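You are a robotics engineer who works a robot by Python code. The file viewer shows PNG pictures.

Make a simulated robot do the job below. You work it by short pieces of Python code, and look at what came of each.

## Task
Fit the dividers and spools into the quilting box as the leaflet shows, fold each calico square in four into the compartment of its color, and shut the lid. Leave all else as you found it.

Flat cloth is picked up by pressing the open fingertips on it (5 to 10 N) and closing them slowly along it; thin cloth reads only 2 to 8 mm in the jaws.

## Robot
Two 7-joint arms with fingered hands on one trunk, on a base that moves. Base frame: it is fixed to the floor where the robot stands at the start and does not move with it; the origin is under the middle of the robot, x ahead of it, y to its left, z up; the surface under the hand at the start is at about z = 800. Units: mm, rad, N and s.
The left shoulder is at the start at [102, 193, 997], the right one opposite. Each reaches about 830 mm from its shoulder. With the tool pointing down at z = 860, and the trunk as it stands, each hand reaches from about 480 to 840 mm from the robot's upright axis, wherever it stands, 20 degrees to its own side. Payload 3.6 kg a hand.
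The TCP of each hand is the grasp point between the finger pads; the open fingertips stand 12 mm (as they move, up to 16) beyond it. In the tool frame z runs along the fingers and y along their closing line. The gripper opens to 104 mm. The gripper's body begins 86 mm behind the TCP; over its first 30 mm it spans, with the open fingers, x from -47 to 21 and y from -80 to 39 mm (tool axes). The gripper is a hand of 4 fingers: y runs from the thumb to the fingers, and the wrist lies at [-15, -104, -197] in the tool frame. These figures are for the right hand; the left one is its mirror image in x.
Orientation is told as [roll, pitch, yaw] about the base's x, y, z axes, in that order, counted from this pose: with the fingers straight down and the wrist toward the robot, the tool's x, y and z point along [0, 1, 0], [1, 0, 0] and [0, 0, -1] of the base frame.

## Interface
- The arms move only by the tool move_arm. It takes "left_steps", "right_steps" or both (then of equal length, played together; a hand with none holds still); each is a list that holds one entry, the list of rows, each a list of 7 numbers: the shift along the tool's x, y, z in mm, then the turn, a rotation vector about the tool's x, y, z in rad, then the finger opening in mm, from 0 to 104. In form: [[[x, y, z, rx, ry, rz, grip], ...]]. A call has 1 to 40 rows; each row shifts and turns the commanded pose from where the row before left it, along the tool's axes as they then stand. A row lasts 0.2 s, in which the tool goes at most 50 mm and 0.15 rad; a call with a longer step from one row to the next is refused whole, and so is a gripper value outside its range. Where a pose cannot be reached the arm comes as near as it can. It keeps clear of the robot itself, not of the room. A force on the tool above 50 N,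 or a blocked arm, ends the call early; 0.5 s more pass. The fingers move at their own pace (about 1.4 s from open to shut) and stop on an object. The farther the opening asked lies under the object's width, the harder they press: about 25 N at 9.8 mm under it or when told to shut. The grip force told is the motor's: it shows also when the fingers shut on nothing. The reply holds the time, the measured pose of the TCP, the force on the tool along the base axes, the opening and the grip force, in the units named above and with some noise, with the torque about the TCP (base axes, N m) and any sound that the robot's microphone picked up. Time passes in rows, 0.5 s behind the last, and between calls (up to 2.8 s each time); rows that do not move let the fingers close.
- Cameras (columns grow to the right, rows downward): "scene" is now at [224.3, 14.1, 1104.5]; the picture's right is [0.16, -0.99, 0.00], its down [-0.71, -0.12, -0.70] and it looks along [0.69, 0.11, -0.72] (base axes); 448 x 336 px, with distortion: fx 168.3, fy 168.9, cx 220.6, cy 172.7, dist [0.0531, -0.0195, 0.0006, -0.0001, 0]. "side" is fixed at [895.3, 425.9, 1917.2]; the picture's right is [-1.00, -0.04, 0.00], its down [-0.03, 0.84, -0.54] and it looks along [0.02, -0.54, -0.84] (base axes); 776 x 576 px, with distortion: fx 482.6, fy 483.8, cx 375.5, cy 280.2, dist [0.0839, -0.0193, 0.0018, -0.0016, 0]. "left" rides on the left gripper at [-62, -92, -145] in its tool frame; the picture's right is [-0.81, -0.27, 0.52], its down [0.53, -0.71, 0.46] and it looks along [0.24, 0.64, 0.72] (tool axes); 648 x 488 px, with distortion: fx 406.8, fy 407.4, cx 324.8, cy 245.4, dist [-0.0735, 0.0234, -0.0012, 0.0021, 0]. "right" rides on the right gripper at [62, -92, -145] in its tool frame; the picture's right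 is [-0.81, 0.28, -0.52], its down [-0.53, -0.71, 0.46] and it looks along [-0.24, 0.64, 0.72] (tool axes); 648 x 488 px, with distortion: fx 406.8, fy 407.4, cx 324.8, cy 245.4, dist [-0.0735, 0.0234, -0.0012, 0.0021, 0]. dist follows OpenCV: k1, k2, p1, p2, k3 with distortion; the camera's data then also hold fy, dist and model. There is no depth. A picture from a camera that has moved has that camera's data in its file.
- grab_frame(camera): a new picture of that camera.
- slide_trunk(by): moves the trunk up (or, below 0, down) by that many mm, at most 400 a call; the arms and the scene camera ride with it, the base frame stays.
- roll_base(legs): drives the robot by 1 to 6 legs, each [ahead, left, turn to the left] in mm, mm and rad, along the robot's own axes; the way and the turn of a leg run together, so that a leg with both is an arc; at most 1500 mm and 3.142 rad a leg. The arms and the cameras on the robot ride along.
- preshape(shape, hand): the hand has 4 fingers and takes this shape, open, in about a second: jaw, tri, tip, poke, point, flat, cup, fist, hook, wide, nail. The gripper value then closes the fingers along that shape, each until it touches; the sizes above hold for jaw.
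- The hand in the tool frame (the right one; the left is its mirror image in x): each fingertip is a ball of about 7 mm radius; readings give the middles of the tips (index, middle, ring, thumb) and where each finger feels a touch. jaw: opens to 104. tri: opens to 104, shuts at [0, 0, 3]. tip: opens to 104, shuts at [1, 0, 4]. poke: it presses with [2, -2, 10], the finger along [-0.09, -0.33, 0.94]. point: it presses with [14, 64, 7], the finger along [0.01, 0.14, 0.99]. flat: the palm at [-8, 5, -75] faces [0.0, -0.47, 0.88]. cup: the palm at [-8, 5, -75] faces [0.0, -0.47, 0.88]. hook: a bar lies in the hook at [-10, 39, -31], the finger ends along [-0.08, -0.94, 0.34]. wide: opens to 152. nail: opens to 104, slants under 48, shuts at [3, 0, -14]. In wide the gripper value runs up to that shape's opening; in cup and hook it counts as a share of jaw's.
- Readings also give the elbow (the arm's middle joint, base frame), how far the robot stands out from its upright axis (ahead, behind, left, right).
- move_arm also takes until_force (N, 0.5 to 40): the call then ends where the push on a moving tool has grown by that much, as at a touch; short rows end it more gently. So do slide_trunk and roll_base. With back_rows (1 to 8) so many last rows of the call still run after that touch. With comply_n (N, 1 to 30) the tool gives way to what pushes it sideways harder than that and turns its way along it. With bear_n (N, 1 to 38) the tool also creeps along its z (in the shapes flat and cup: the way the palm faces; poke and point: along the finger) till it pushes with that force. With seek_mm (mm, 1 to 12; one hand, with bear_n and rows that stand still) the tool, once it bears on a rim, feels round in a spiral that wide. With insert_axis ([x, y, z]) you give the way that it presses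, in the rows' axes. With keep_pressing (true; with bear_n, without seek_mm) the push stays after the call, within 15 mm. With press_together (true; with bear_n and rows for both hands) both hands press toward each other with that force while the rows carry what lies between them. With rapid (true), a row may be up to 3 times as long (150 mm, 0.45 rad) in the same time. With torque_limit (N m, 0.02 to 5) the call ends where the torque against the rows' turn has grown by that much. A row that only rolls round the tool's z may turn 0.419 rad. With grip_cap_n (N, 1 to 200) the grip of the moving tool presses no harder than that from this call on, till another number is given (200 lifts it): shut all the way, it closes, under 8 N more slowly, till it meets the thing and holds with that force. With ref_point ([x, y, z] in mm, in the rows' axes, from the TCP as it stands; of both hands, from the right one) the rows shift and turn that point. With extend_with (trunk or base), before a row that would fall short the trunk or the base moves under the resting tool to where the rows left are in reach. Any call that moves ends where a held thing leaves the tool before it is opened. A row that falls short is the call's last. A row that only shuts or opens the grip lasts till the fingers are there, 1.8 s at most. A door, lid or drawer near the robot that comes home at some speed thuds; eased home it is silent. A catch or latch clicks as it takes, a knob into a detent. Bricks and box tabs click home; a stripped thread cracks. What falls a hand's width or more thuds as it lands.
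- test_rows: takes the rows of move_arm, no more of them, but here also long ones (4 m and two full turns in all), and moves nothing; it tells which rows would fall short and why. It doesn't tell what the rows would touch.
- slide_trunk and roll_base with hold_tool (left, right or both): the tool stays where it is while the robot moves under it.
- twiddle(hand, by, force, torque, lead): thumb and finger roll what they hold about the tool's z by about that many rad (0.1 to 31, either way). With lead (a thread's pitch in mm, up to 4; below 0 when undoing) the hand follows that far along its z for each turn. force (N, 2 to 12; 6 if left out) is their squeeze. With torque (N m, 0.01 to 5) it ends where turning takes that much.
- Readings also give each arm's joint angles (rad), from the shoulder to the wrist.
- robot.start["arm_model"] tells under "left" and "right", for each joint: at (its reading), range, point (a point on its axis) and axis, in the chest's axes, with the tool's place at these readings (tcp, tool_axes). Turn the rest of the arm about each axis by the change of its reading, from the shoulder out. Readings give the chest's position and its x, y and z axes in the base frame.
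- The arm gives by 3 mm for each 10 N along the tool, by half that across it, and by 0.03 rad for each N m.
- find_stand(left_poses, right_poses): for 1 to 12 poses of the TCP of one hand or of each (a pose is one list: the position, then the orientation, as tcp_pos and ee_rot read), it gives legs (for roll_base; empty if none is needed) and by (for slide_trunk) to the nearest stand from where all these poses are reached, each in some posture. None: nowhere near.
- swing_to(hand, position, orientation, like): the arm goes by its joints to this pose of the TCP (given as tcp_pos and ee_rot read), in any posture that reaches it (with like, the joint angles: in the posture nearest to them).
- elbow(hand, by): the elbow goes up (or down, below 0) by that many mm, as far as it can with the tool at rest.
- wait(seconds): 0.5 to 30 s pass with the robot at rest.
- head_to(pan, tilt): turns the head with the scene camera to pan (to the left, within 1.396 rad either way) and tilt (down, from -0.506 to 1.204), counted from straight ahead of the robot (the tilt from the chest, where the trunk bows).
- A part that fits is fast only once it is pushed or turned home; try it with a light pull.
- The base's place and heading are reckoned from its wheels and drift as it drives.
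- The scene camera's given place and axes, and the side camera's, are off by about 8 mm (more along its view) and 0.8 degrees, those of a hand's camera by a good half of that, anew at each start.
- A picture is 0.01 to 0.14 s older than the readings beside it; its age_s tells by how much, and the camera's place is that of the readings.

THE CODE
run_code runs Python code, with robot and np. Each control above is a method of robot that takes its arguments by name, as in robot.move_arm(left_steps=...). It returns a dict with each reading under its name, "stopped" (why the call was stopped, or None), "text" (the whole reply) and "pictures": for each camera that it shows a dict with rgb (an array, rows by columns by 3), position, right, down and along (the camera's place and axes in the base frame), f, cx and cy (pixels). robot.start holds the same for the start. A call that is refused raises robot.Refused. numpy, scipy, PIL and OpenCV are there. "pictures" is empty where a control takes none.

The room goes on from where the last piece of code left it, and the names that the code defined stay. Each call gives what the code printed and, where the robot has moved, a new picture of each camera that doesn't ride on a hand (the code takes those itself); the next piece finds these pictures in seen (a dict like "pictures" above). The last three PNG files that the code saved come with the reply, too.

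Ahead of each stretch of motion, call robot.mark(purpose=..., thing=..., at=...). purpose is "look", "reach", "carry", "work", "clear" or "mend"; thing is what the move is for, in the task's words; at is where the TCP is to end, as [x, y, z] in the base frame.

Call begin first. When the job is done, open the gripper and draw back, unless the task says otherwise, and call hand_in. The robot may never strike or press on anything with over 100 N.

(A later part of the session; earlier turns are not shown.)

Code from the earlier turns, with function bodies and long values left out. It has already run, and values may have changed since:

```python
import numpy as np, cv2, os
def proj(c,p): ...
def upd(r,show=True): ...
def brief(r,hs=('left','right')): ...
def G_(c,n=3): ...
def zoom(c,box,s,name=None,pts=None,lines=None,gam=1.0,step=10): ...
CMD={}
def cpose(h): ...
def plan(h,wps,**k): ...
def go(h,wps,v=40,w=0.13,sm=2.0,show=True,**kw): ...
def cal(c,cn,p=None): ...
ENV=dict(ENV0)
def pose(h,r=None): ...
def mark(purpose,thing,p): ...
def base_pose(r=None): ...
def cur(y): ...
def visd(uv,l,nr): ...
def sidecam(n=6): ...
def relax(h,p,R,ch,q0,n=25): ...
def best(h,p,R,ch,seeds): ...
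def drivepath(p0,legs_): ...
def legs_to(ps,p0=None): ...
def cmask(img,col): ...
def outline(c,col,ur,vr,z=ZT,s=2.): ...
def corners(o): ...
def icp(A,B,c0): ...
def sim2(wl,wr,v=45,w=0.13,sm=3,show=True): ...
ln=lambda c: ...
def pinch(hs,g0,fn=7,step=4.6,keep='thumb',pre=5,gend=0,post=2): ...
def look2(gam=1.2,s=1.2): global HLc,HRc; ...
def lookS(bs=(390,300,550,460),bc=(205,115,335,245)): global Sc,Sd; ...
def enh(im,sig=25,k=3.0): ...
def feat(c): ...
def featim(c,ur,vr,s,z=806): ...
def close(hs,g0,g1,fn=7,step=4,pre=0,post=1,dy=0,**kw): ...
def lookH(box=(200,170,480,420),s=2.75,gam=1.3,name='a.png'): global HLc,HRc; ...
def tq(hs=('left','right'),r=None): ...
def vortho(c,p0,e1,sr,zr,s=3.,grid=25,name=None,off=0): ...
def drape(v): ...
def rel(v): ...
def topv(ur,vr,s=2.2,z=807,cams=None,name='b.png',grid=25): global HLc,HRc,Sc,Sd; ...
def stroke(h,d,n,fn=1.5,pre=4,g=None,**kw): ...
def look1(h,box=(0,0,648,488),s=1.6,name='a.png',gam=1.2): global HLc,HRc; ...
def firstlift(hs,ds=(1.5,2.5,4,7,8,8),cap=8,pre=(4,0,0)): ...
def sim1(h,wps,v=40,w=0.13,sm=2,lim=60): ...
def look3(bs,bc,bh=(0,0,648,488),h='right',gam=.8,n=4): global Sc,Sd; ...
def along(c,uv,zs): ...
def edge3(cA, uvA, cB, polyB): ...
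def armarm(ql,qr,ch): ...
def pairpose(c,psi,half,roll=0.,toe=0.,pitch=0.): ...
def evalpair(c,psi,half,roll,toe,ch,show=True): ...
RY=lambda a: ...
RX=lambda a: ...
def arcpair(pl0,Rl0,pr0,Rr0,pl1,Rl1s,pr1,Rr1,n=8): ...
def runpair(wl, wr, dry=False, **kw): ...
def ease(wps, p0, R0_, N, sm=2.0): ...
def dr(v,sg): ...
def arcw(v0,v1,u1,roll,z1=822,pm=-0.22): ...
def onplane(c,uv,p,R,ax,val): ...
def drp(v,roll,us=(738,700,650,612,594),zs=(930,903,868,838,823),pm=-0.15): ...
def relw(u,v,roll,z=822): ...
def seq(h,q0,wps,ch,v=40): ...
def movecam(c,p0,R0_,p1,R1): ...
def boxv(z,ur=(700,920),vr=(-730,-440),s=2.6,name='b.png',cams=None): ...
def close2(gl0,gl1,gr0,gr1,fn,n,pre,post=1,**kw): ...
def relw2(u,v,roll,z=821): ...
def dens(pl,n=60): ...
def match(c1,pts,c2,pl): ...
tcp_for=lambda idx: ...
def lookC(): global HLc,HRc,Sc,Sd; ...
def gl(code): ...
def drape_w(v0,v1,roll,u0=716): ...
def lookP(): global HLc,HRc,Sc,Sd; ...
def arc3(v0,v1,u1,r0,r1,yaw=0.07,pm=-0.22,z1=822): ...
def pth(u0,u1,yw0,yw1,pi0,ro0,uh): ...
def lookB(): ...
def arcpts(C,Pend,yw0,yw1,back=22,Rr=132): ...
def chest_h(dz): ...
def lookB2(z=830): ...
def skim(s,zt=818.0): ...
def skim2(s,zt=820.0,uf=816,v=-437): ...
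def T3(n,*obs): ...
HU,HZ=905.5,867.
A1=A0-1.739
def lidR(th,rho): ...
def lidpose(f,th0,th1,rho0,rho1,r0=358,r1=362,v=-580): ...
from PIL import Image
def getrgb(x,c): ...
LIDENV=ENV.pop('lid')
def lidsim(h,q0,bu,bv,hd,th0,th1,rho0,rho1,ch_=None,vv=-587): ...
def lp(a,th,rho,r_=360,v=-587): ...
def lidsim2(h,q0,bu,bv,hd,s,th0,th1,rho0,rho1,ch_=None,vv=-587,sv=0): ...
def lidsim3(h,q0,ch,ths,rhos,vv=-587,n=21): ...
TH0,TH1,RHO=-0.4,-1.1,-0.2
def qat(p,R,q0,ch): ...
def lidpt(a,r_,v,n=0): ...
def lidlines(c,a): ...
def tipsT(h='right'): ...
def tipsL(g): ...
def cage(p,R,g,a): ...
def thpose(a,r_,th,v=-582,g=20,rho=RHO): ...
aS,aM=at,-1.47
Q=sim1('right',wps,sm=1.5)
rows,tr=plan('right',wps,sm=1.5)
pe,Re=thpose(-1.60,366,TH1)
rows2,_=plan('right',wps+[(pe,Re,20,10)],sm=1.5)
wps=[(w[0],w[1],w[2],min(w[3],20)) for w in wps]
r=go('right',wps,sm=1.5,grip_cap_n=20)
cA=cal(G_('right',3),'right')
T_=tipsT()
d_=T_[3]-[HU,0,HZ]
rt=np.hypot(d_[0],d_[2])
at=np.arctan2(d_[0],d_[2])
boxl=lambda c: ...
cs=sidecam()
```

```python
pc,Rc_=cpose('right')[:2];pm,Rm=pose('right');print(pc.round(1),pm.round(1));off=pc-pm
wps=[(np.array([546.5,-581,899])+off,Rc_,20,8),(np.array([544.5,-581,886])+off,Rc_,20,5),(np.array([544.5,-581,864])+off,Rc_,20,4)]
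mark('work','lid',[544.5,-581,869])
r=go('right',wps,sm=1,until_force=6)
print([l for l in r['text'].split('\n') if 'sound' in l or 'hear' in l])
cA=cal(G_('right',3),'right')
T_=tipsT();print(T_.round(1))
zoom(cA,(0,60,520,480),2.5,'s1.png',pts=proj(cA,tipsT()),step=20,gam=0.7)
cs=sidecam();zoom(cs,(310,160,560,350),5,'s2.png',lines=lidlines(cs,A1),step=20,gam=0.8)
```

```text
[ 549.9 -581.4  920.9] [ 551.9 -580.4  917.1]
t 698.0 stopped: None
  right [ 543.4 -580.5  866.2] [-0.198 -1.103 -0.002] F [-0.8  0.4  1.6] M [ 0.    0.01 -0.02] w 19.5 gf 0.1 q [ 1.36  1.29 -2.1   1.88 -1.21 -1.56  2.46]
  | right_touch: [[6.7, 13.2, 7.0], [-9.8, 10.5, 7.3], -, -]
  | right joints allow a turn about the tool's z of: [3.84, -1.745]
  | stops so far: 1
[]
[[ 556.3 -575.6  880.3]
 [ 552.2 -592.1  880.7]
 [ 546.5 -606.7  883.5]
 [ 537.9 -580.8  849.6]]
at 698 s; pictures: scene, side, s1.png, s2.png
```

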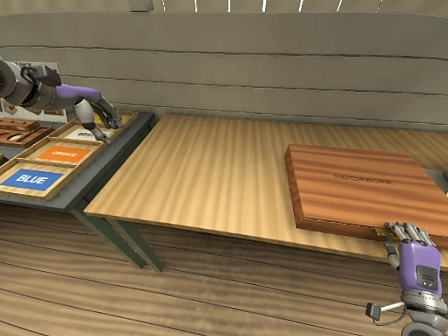

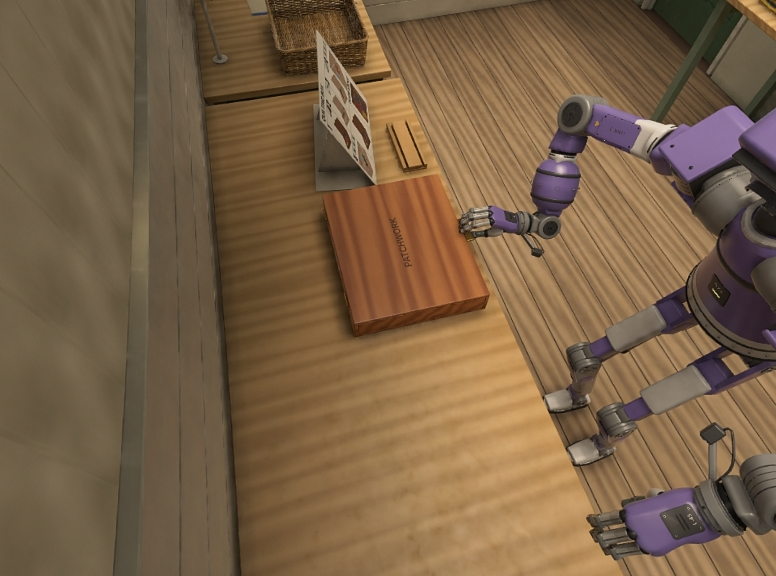

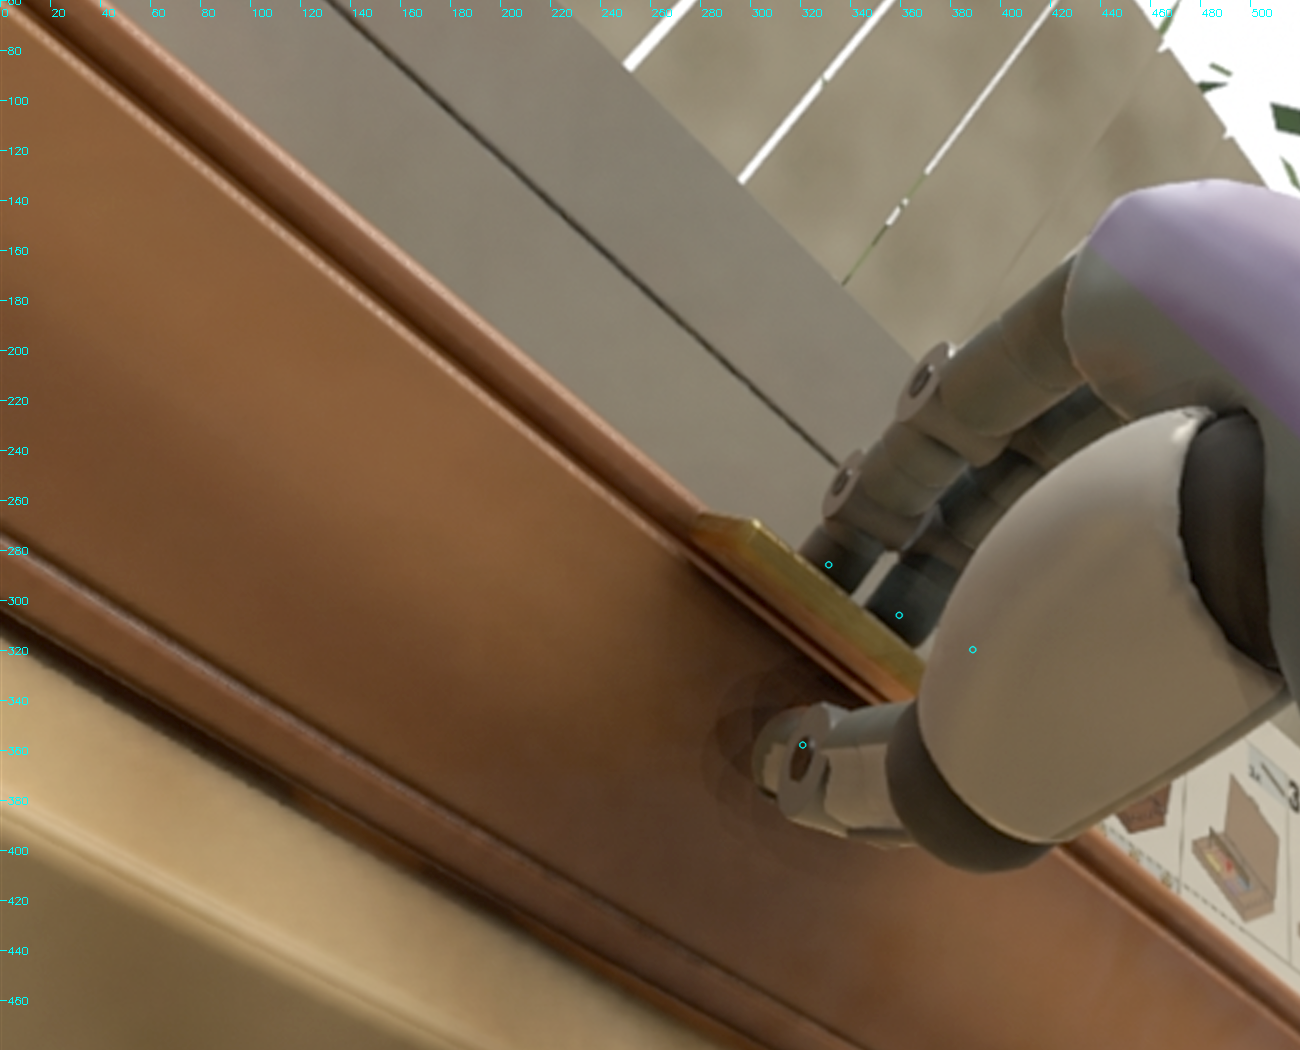

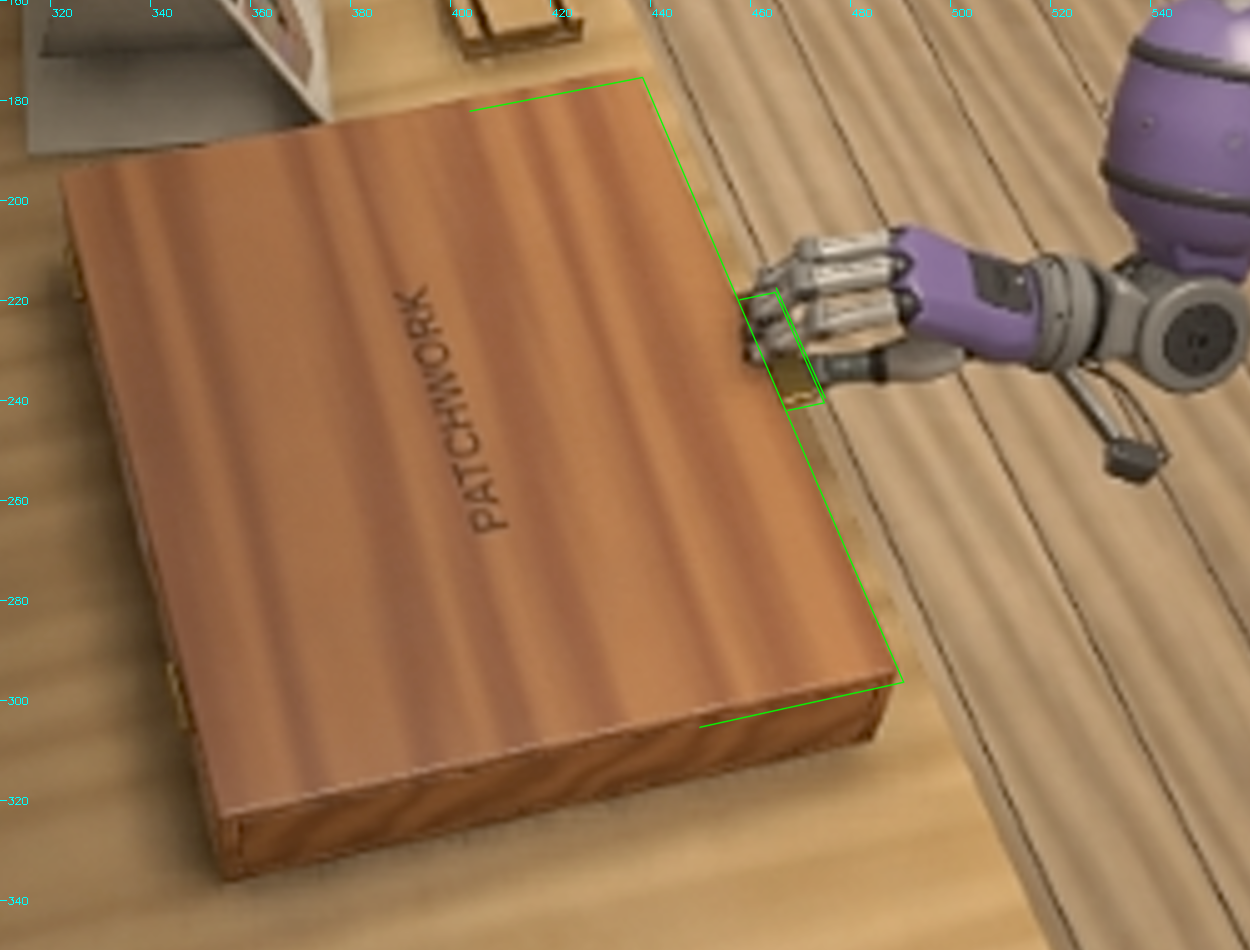

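```python
pc,Rc_=cpose('right')[:2]
mark('work','lid',[544,-581,863])
r=go('right',[(pc+[0,0,-6],Rc_,20,2)],sm=0.5,until_force=7)
print([l for l in r['text'].split('\n') if 'sound' in l or 'hear' in l or 'click' in l])
T_=tipsT();print(T_.round(1))
cA=cal(G_('right',4),'right')
zoom(cA,(60,90,380,360),4,'s1.png',step=20,gam=0.7)
```

```text
(cmd reset; off by [0.7 0.4 4.6] )
t 699.5 stopped: stopped in row 4 (right hand): the force on the tool changed by as much as was asked; the commanded pose now lies on the row's line, as far along as the tool got
  right [ 543.1 -581.6  866.4] [-0.205 -1.113 -0.   ] F [0.9 0.1 5.6] M [ 0.01 -0.1  -0.02] w 18.6 gf 0.0 q [ 1.35  1.28 -2.09  1.88 -1.21 -1.57  2.46]
  | right_touch: [[5.8, 13.2, 6.7], [-9.6, 11.4, 7.1], -, -]
  | right joints allow a turn about the tool's z of: [3.84, -1.745]
  | stops so far: 1
  | stopped in row 4 (right hand): the force on the tool changed by as much as was asked; the commanded pose now lies on the row's line, as far along as the tool got
[]
[[ 557.  -577.   880.2]
 [ 551.7 -593.3  881. ]
 [ 546.  -607.8  883.8]
 [ 537.8 -582.   849.7]]
at 700 s; pictures: scene, side, s1.png
```

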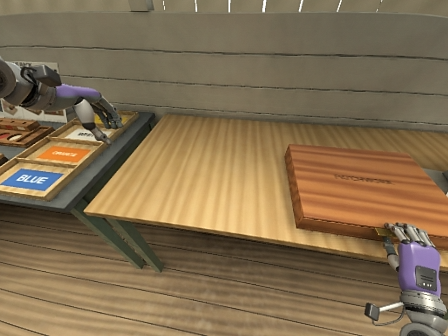

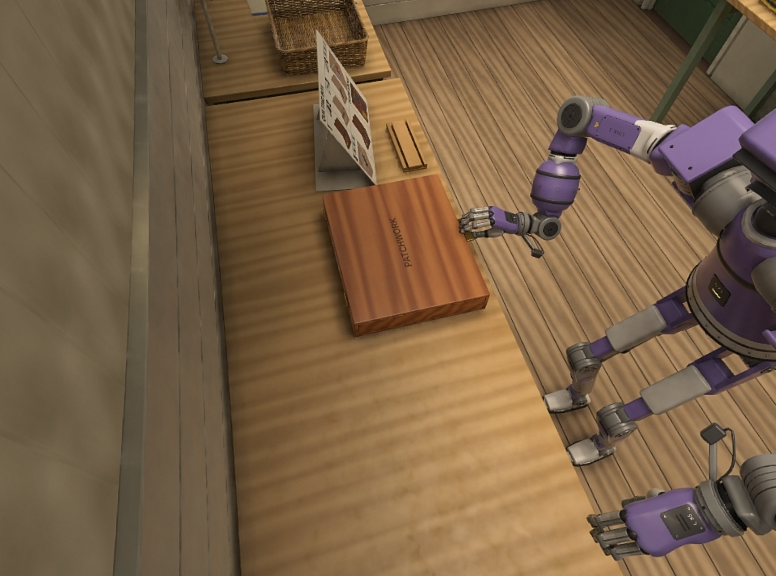

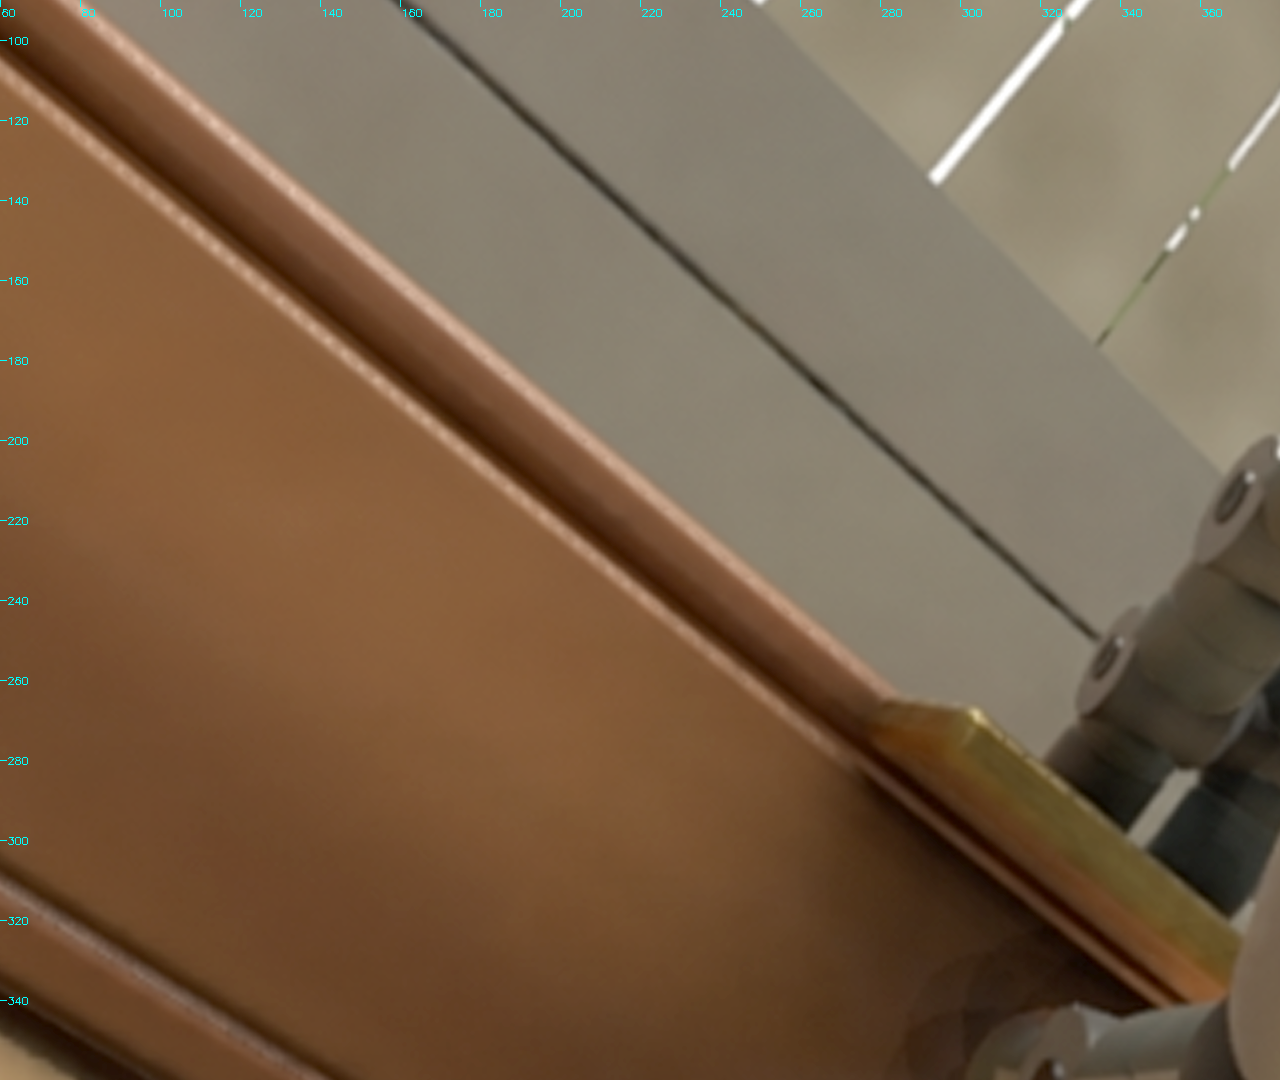

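```python
CMD.clear();pm,Rm=pose('right')
wps=[(pm+[-4,0,5],Rm,34,4),(pm+[-45,0,6],Rm,54,18),(np.array([420,-590,885.]),lidR(-1.0,RHO),70,32)]
ENV.pop('lid',None);Q=sim1('right',wps,sm=1.5)
rows,tr=plan('right',wps,sm=1.5)
for p,R,g in tr: print((p+tipsL(g)@R.T)[[0,3]][:,[0,2]].round().tolist(),round(g))
mark('clear','lid',wps[-1][0])
r=go('right',wps,sm=1.5)
cs=sidecam();zoom(cs,(280,20,600,360),3.4,'s2.png',step=40,gam=0.8)
cA=cal(G_('right',3),'right');zoom(cA,(0,0,648,488),2,'s1.png',step=40,gam=0.8)
```

```text
right 8 rows {'table': (35, 0, 6), 'box': (39, 0, 1), 'marg': 0.36} err 0.0 [ 1.19  1.55 -2.18  2.15 -1.41 -1.64  2.43] arm-arm 269 | every row is in reach
[[555.0, 882.0], [536.0, 849.0]] 23
[[554.0, 888.0], [532.0, 848.0]] 31
[[545.0, 893.0], [519.0, 846.0]] 39
[[529.0, 898.0], [499.0, 842.0]] 48
[[509.0, 903.0], [474.0, 841.0]] 56
[[482.0, 910.0], [442.0, 843.0]] 62
[[457.0, 916.0], [411.0, 846.0]] 68
[[447.0, 918.0], [399.0, 847.0]] 70
t 701.6 stopped: None
  right [ 420.8 -591.2  885.2] [-0.199 -0.992  0.008] F [ 0.6  0.5 -0.1] M [-0.04 -0.01  0.  ] w 70.1 gf 0.1 q [ 1.18  1.57 -2.17  2.14 -1.41 -1.61  2.44]
  | right joints allow a turn about the tool's z of: [0.873, -3.142]
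  | stops so far: 1
at 702 s; pictures: scene, side, s2.png, s1.png
```

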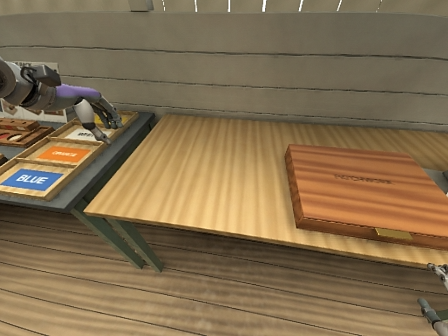

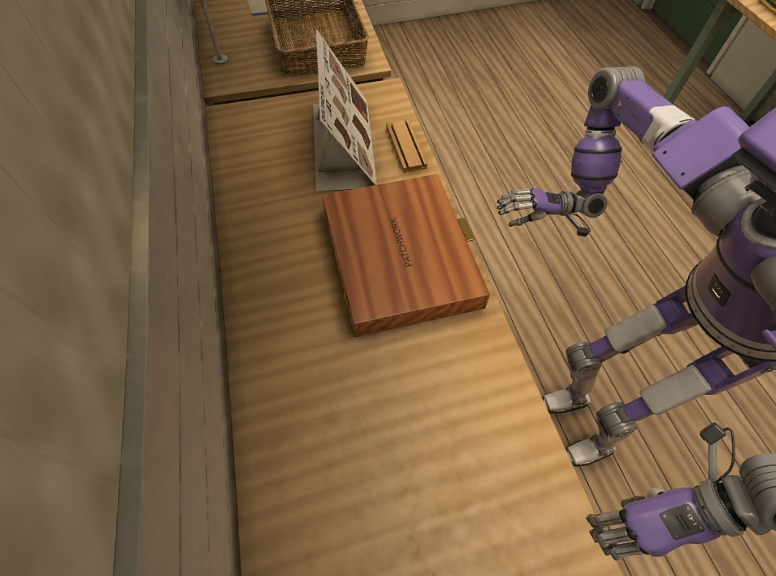

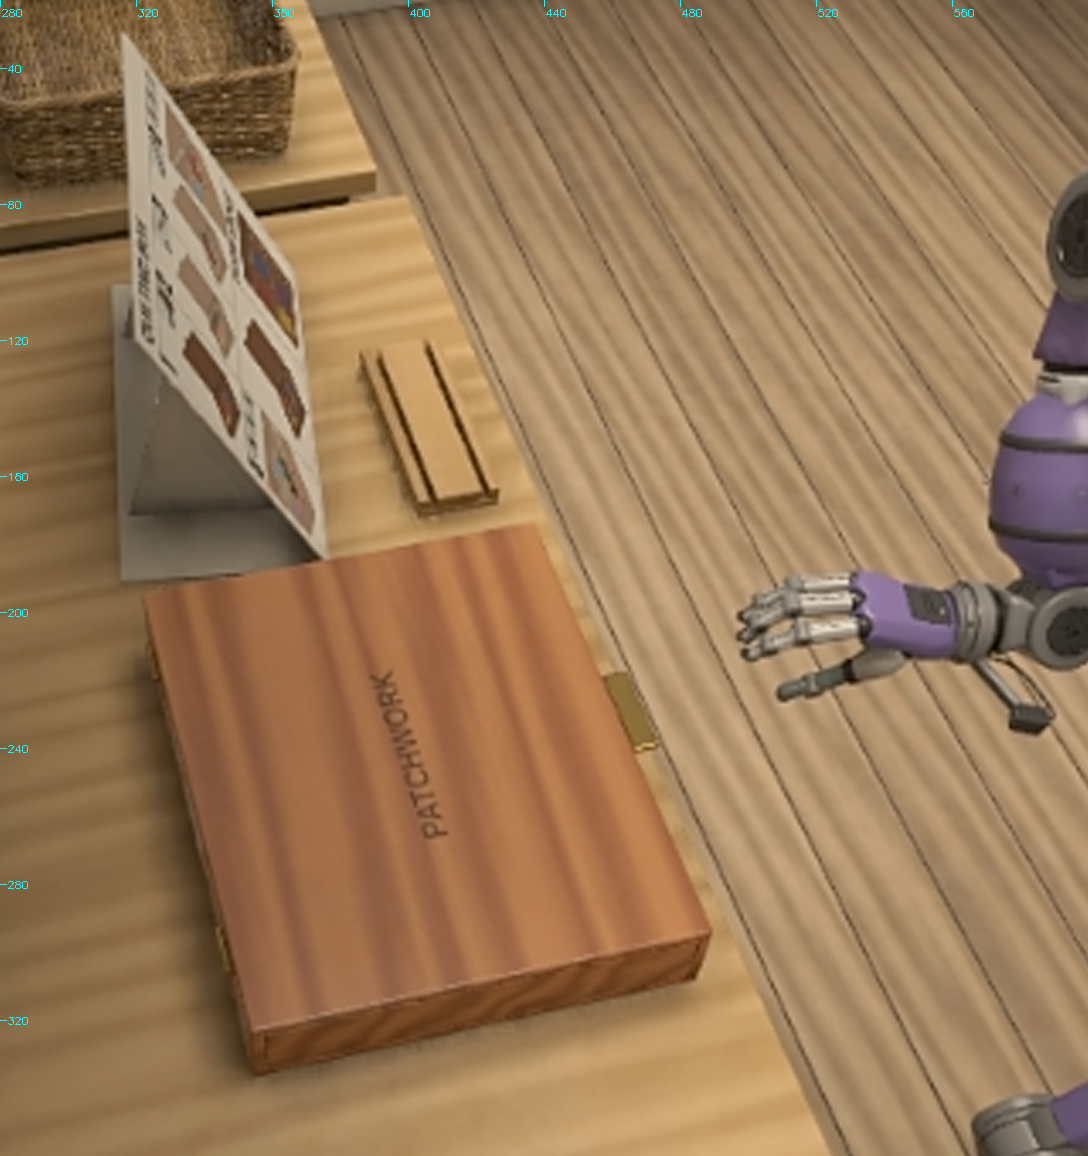

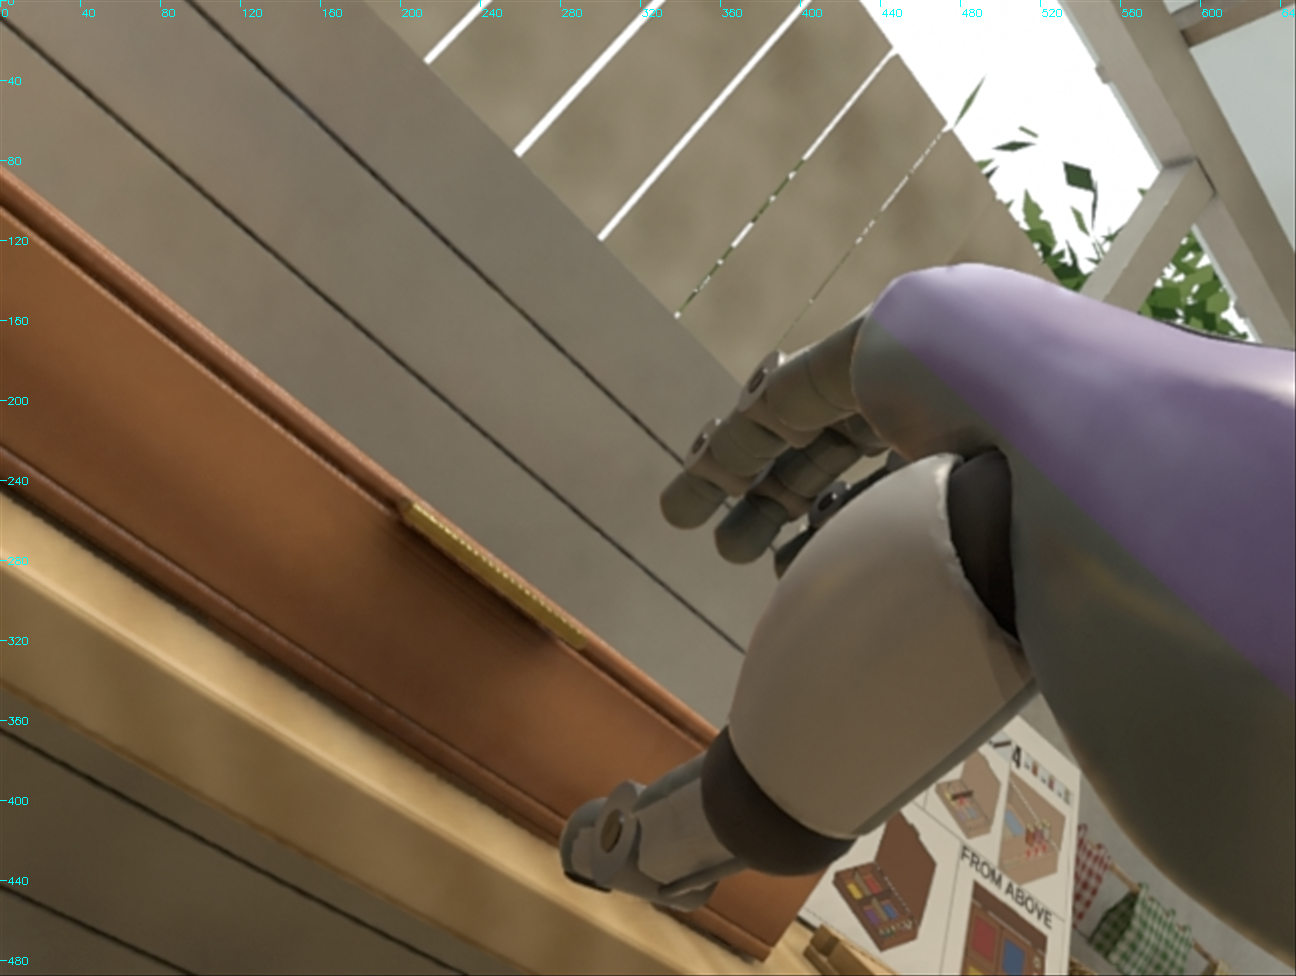

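```python
a0=robot.start['pictures']['side']['rgb'];a1=sidecam()['rgb']
Image.fromarray(np.concatenate([a0,a1.astype(np.uint8)],1)).save('s1.png')
Image.fromarray(np.concatenate([a0[0:350,190:520],a1[0:350,190:520].astype(np.uint8)],1)).resize((1518,805),Image.LANCZOS).save('s2.png')
```

```text
at 702 s; pictures: s1.png, s2.png
```

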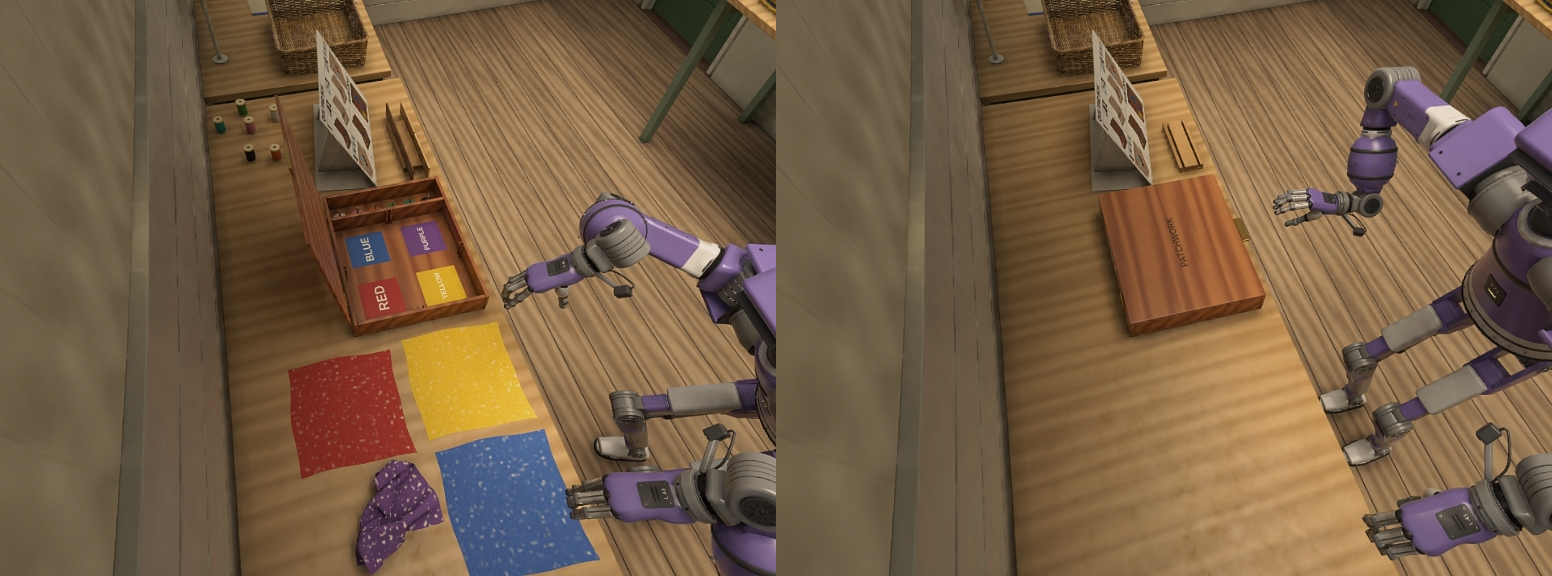

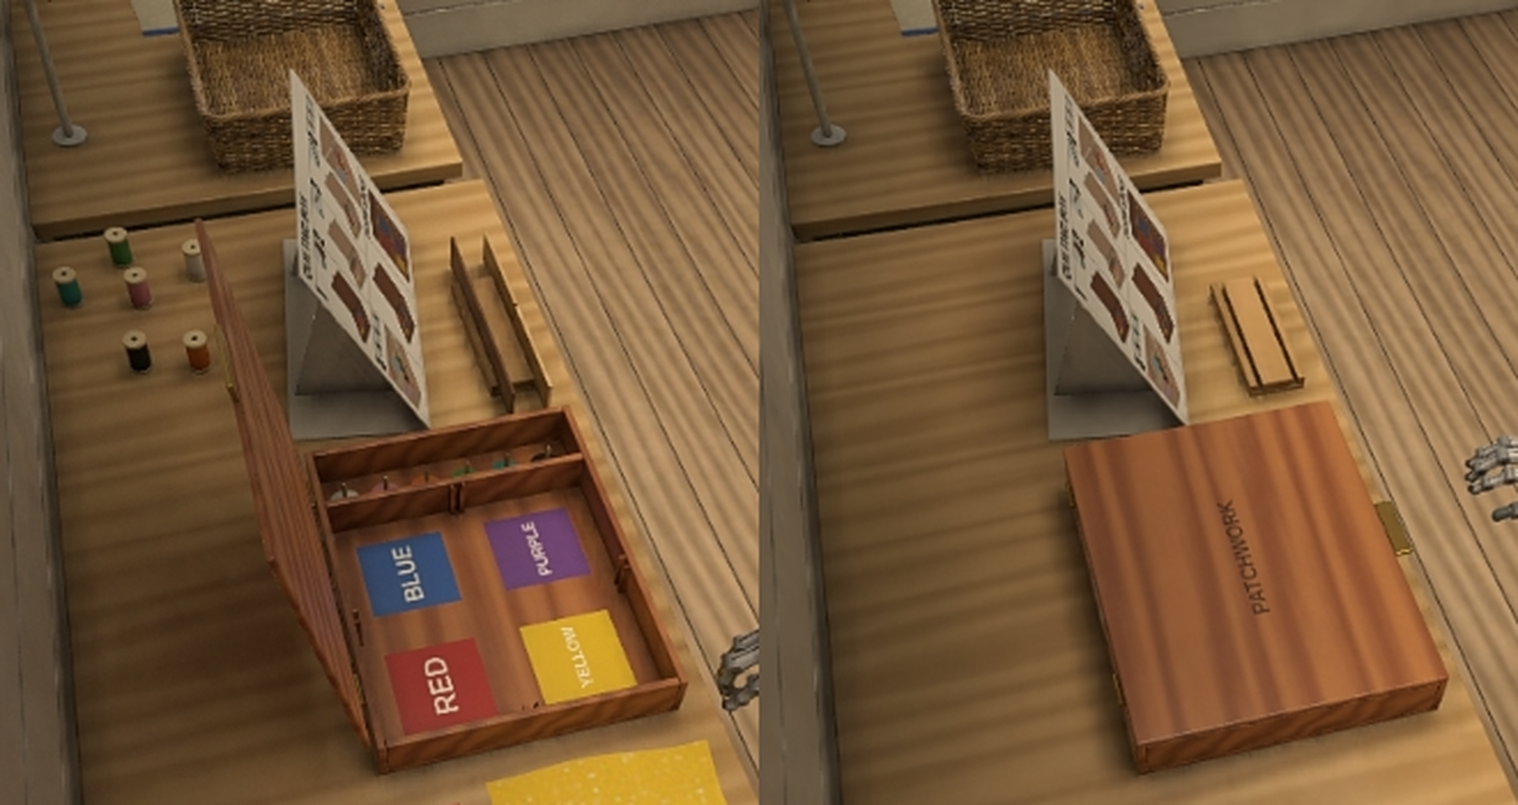

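Request:
hand_in()

```text
Handed in.
```

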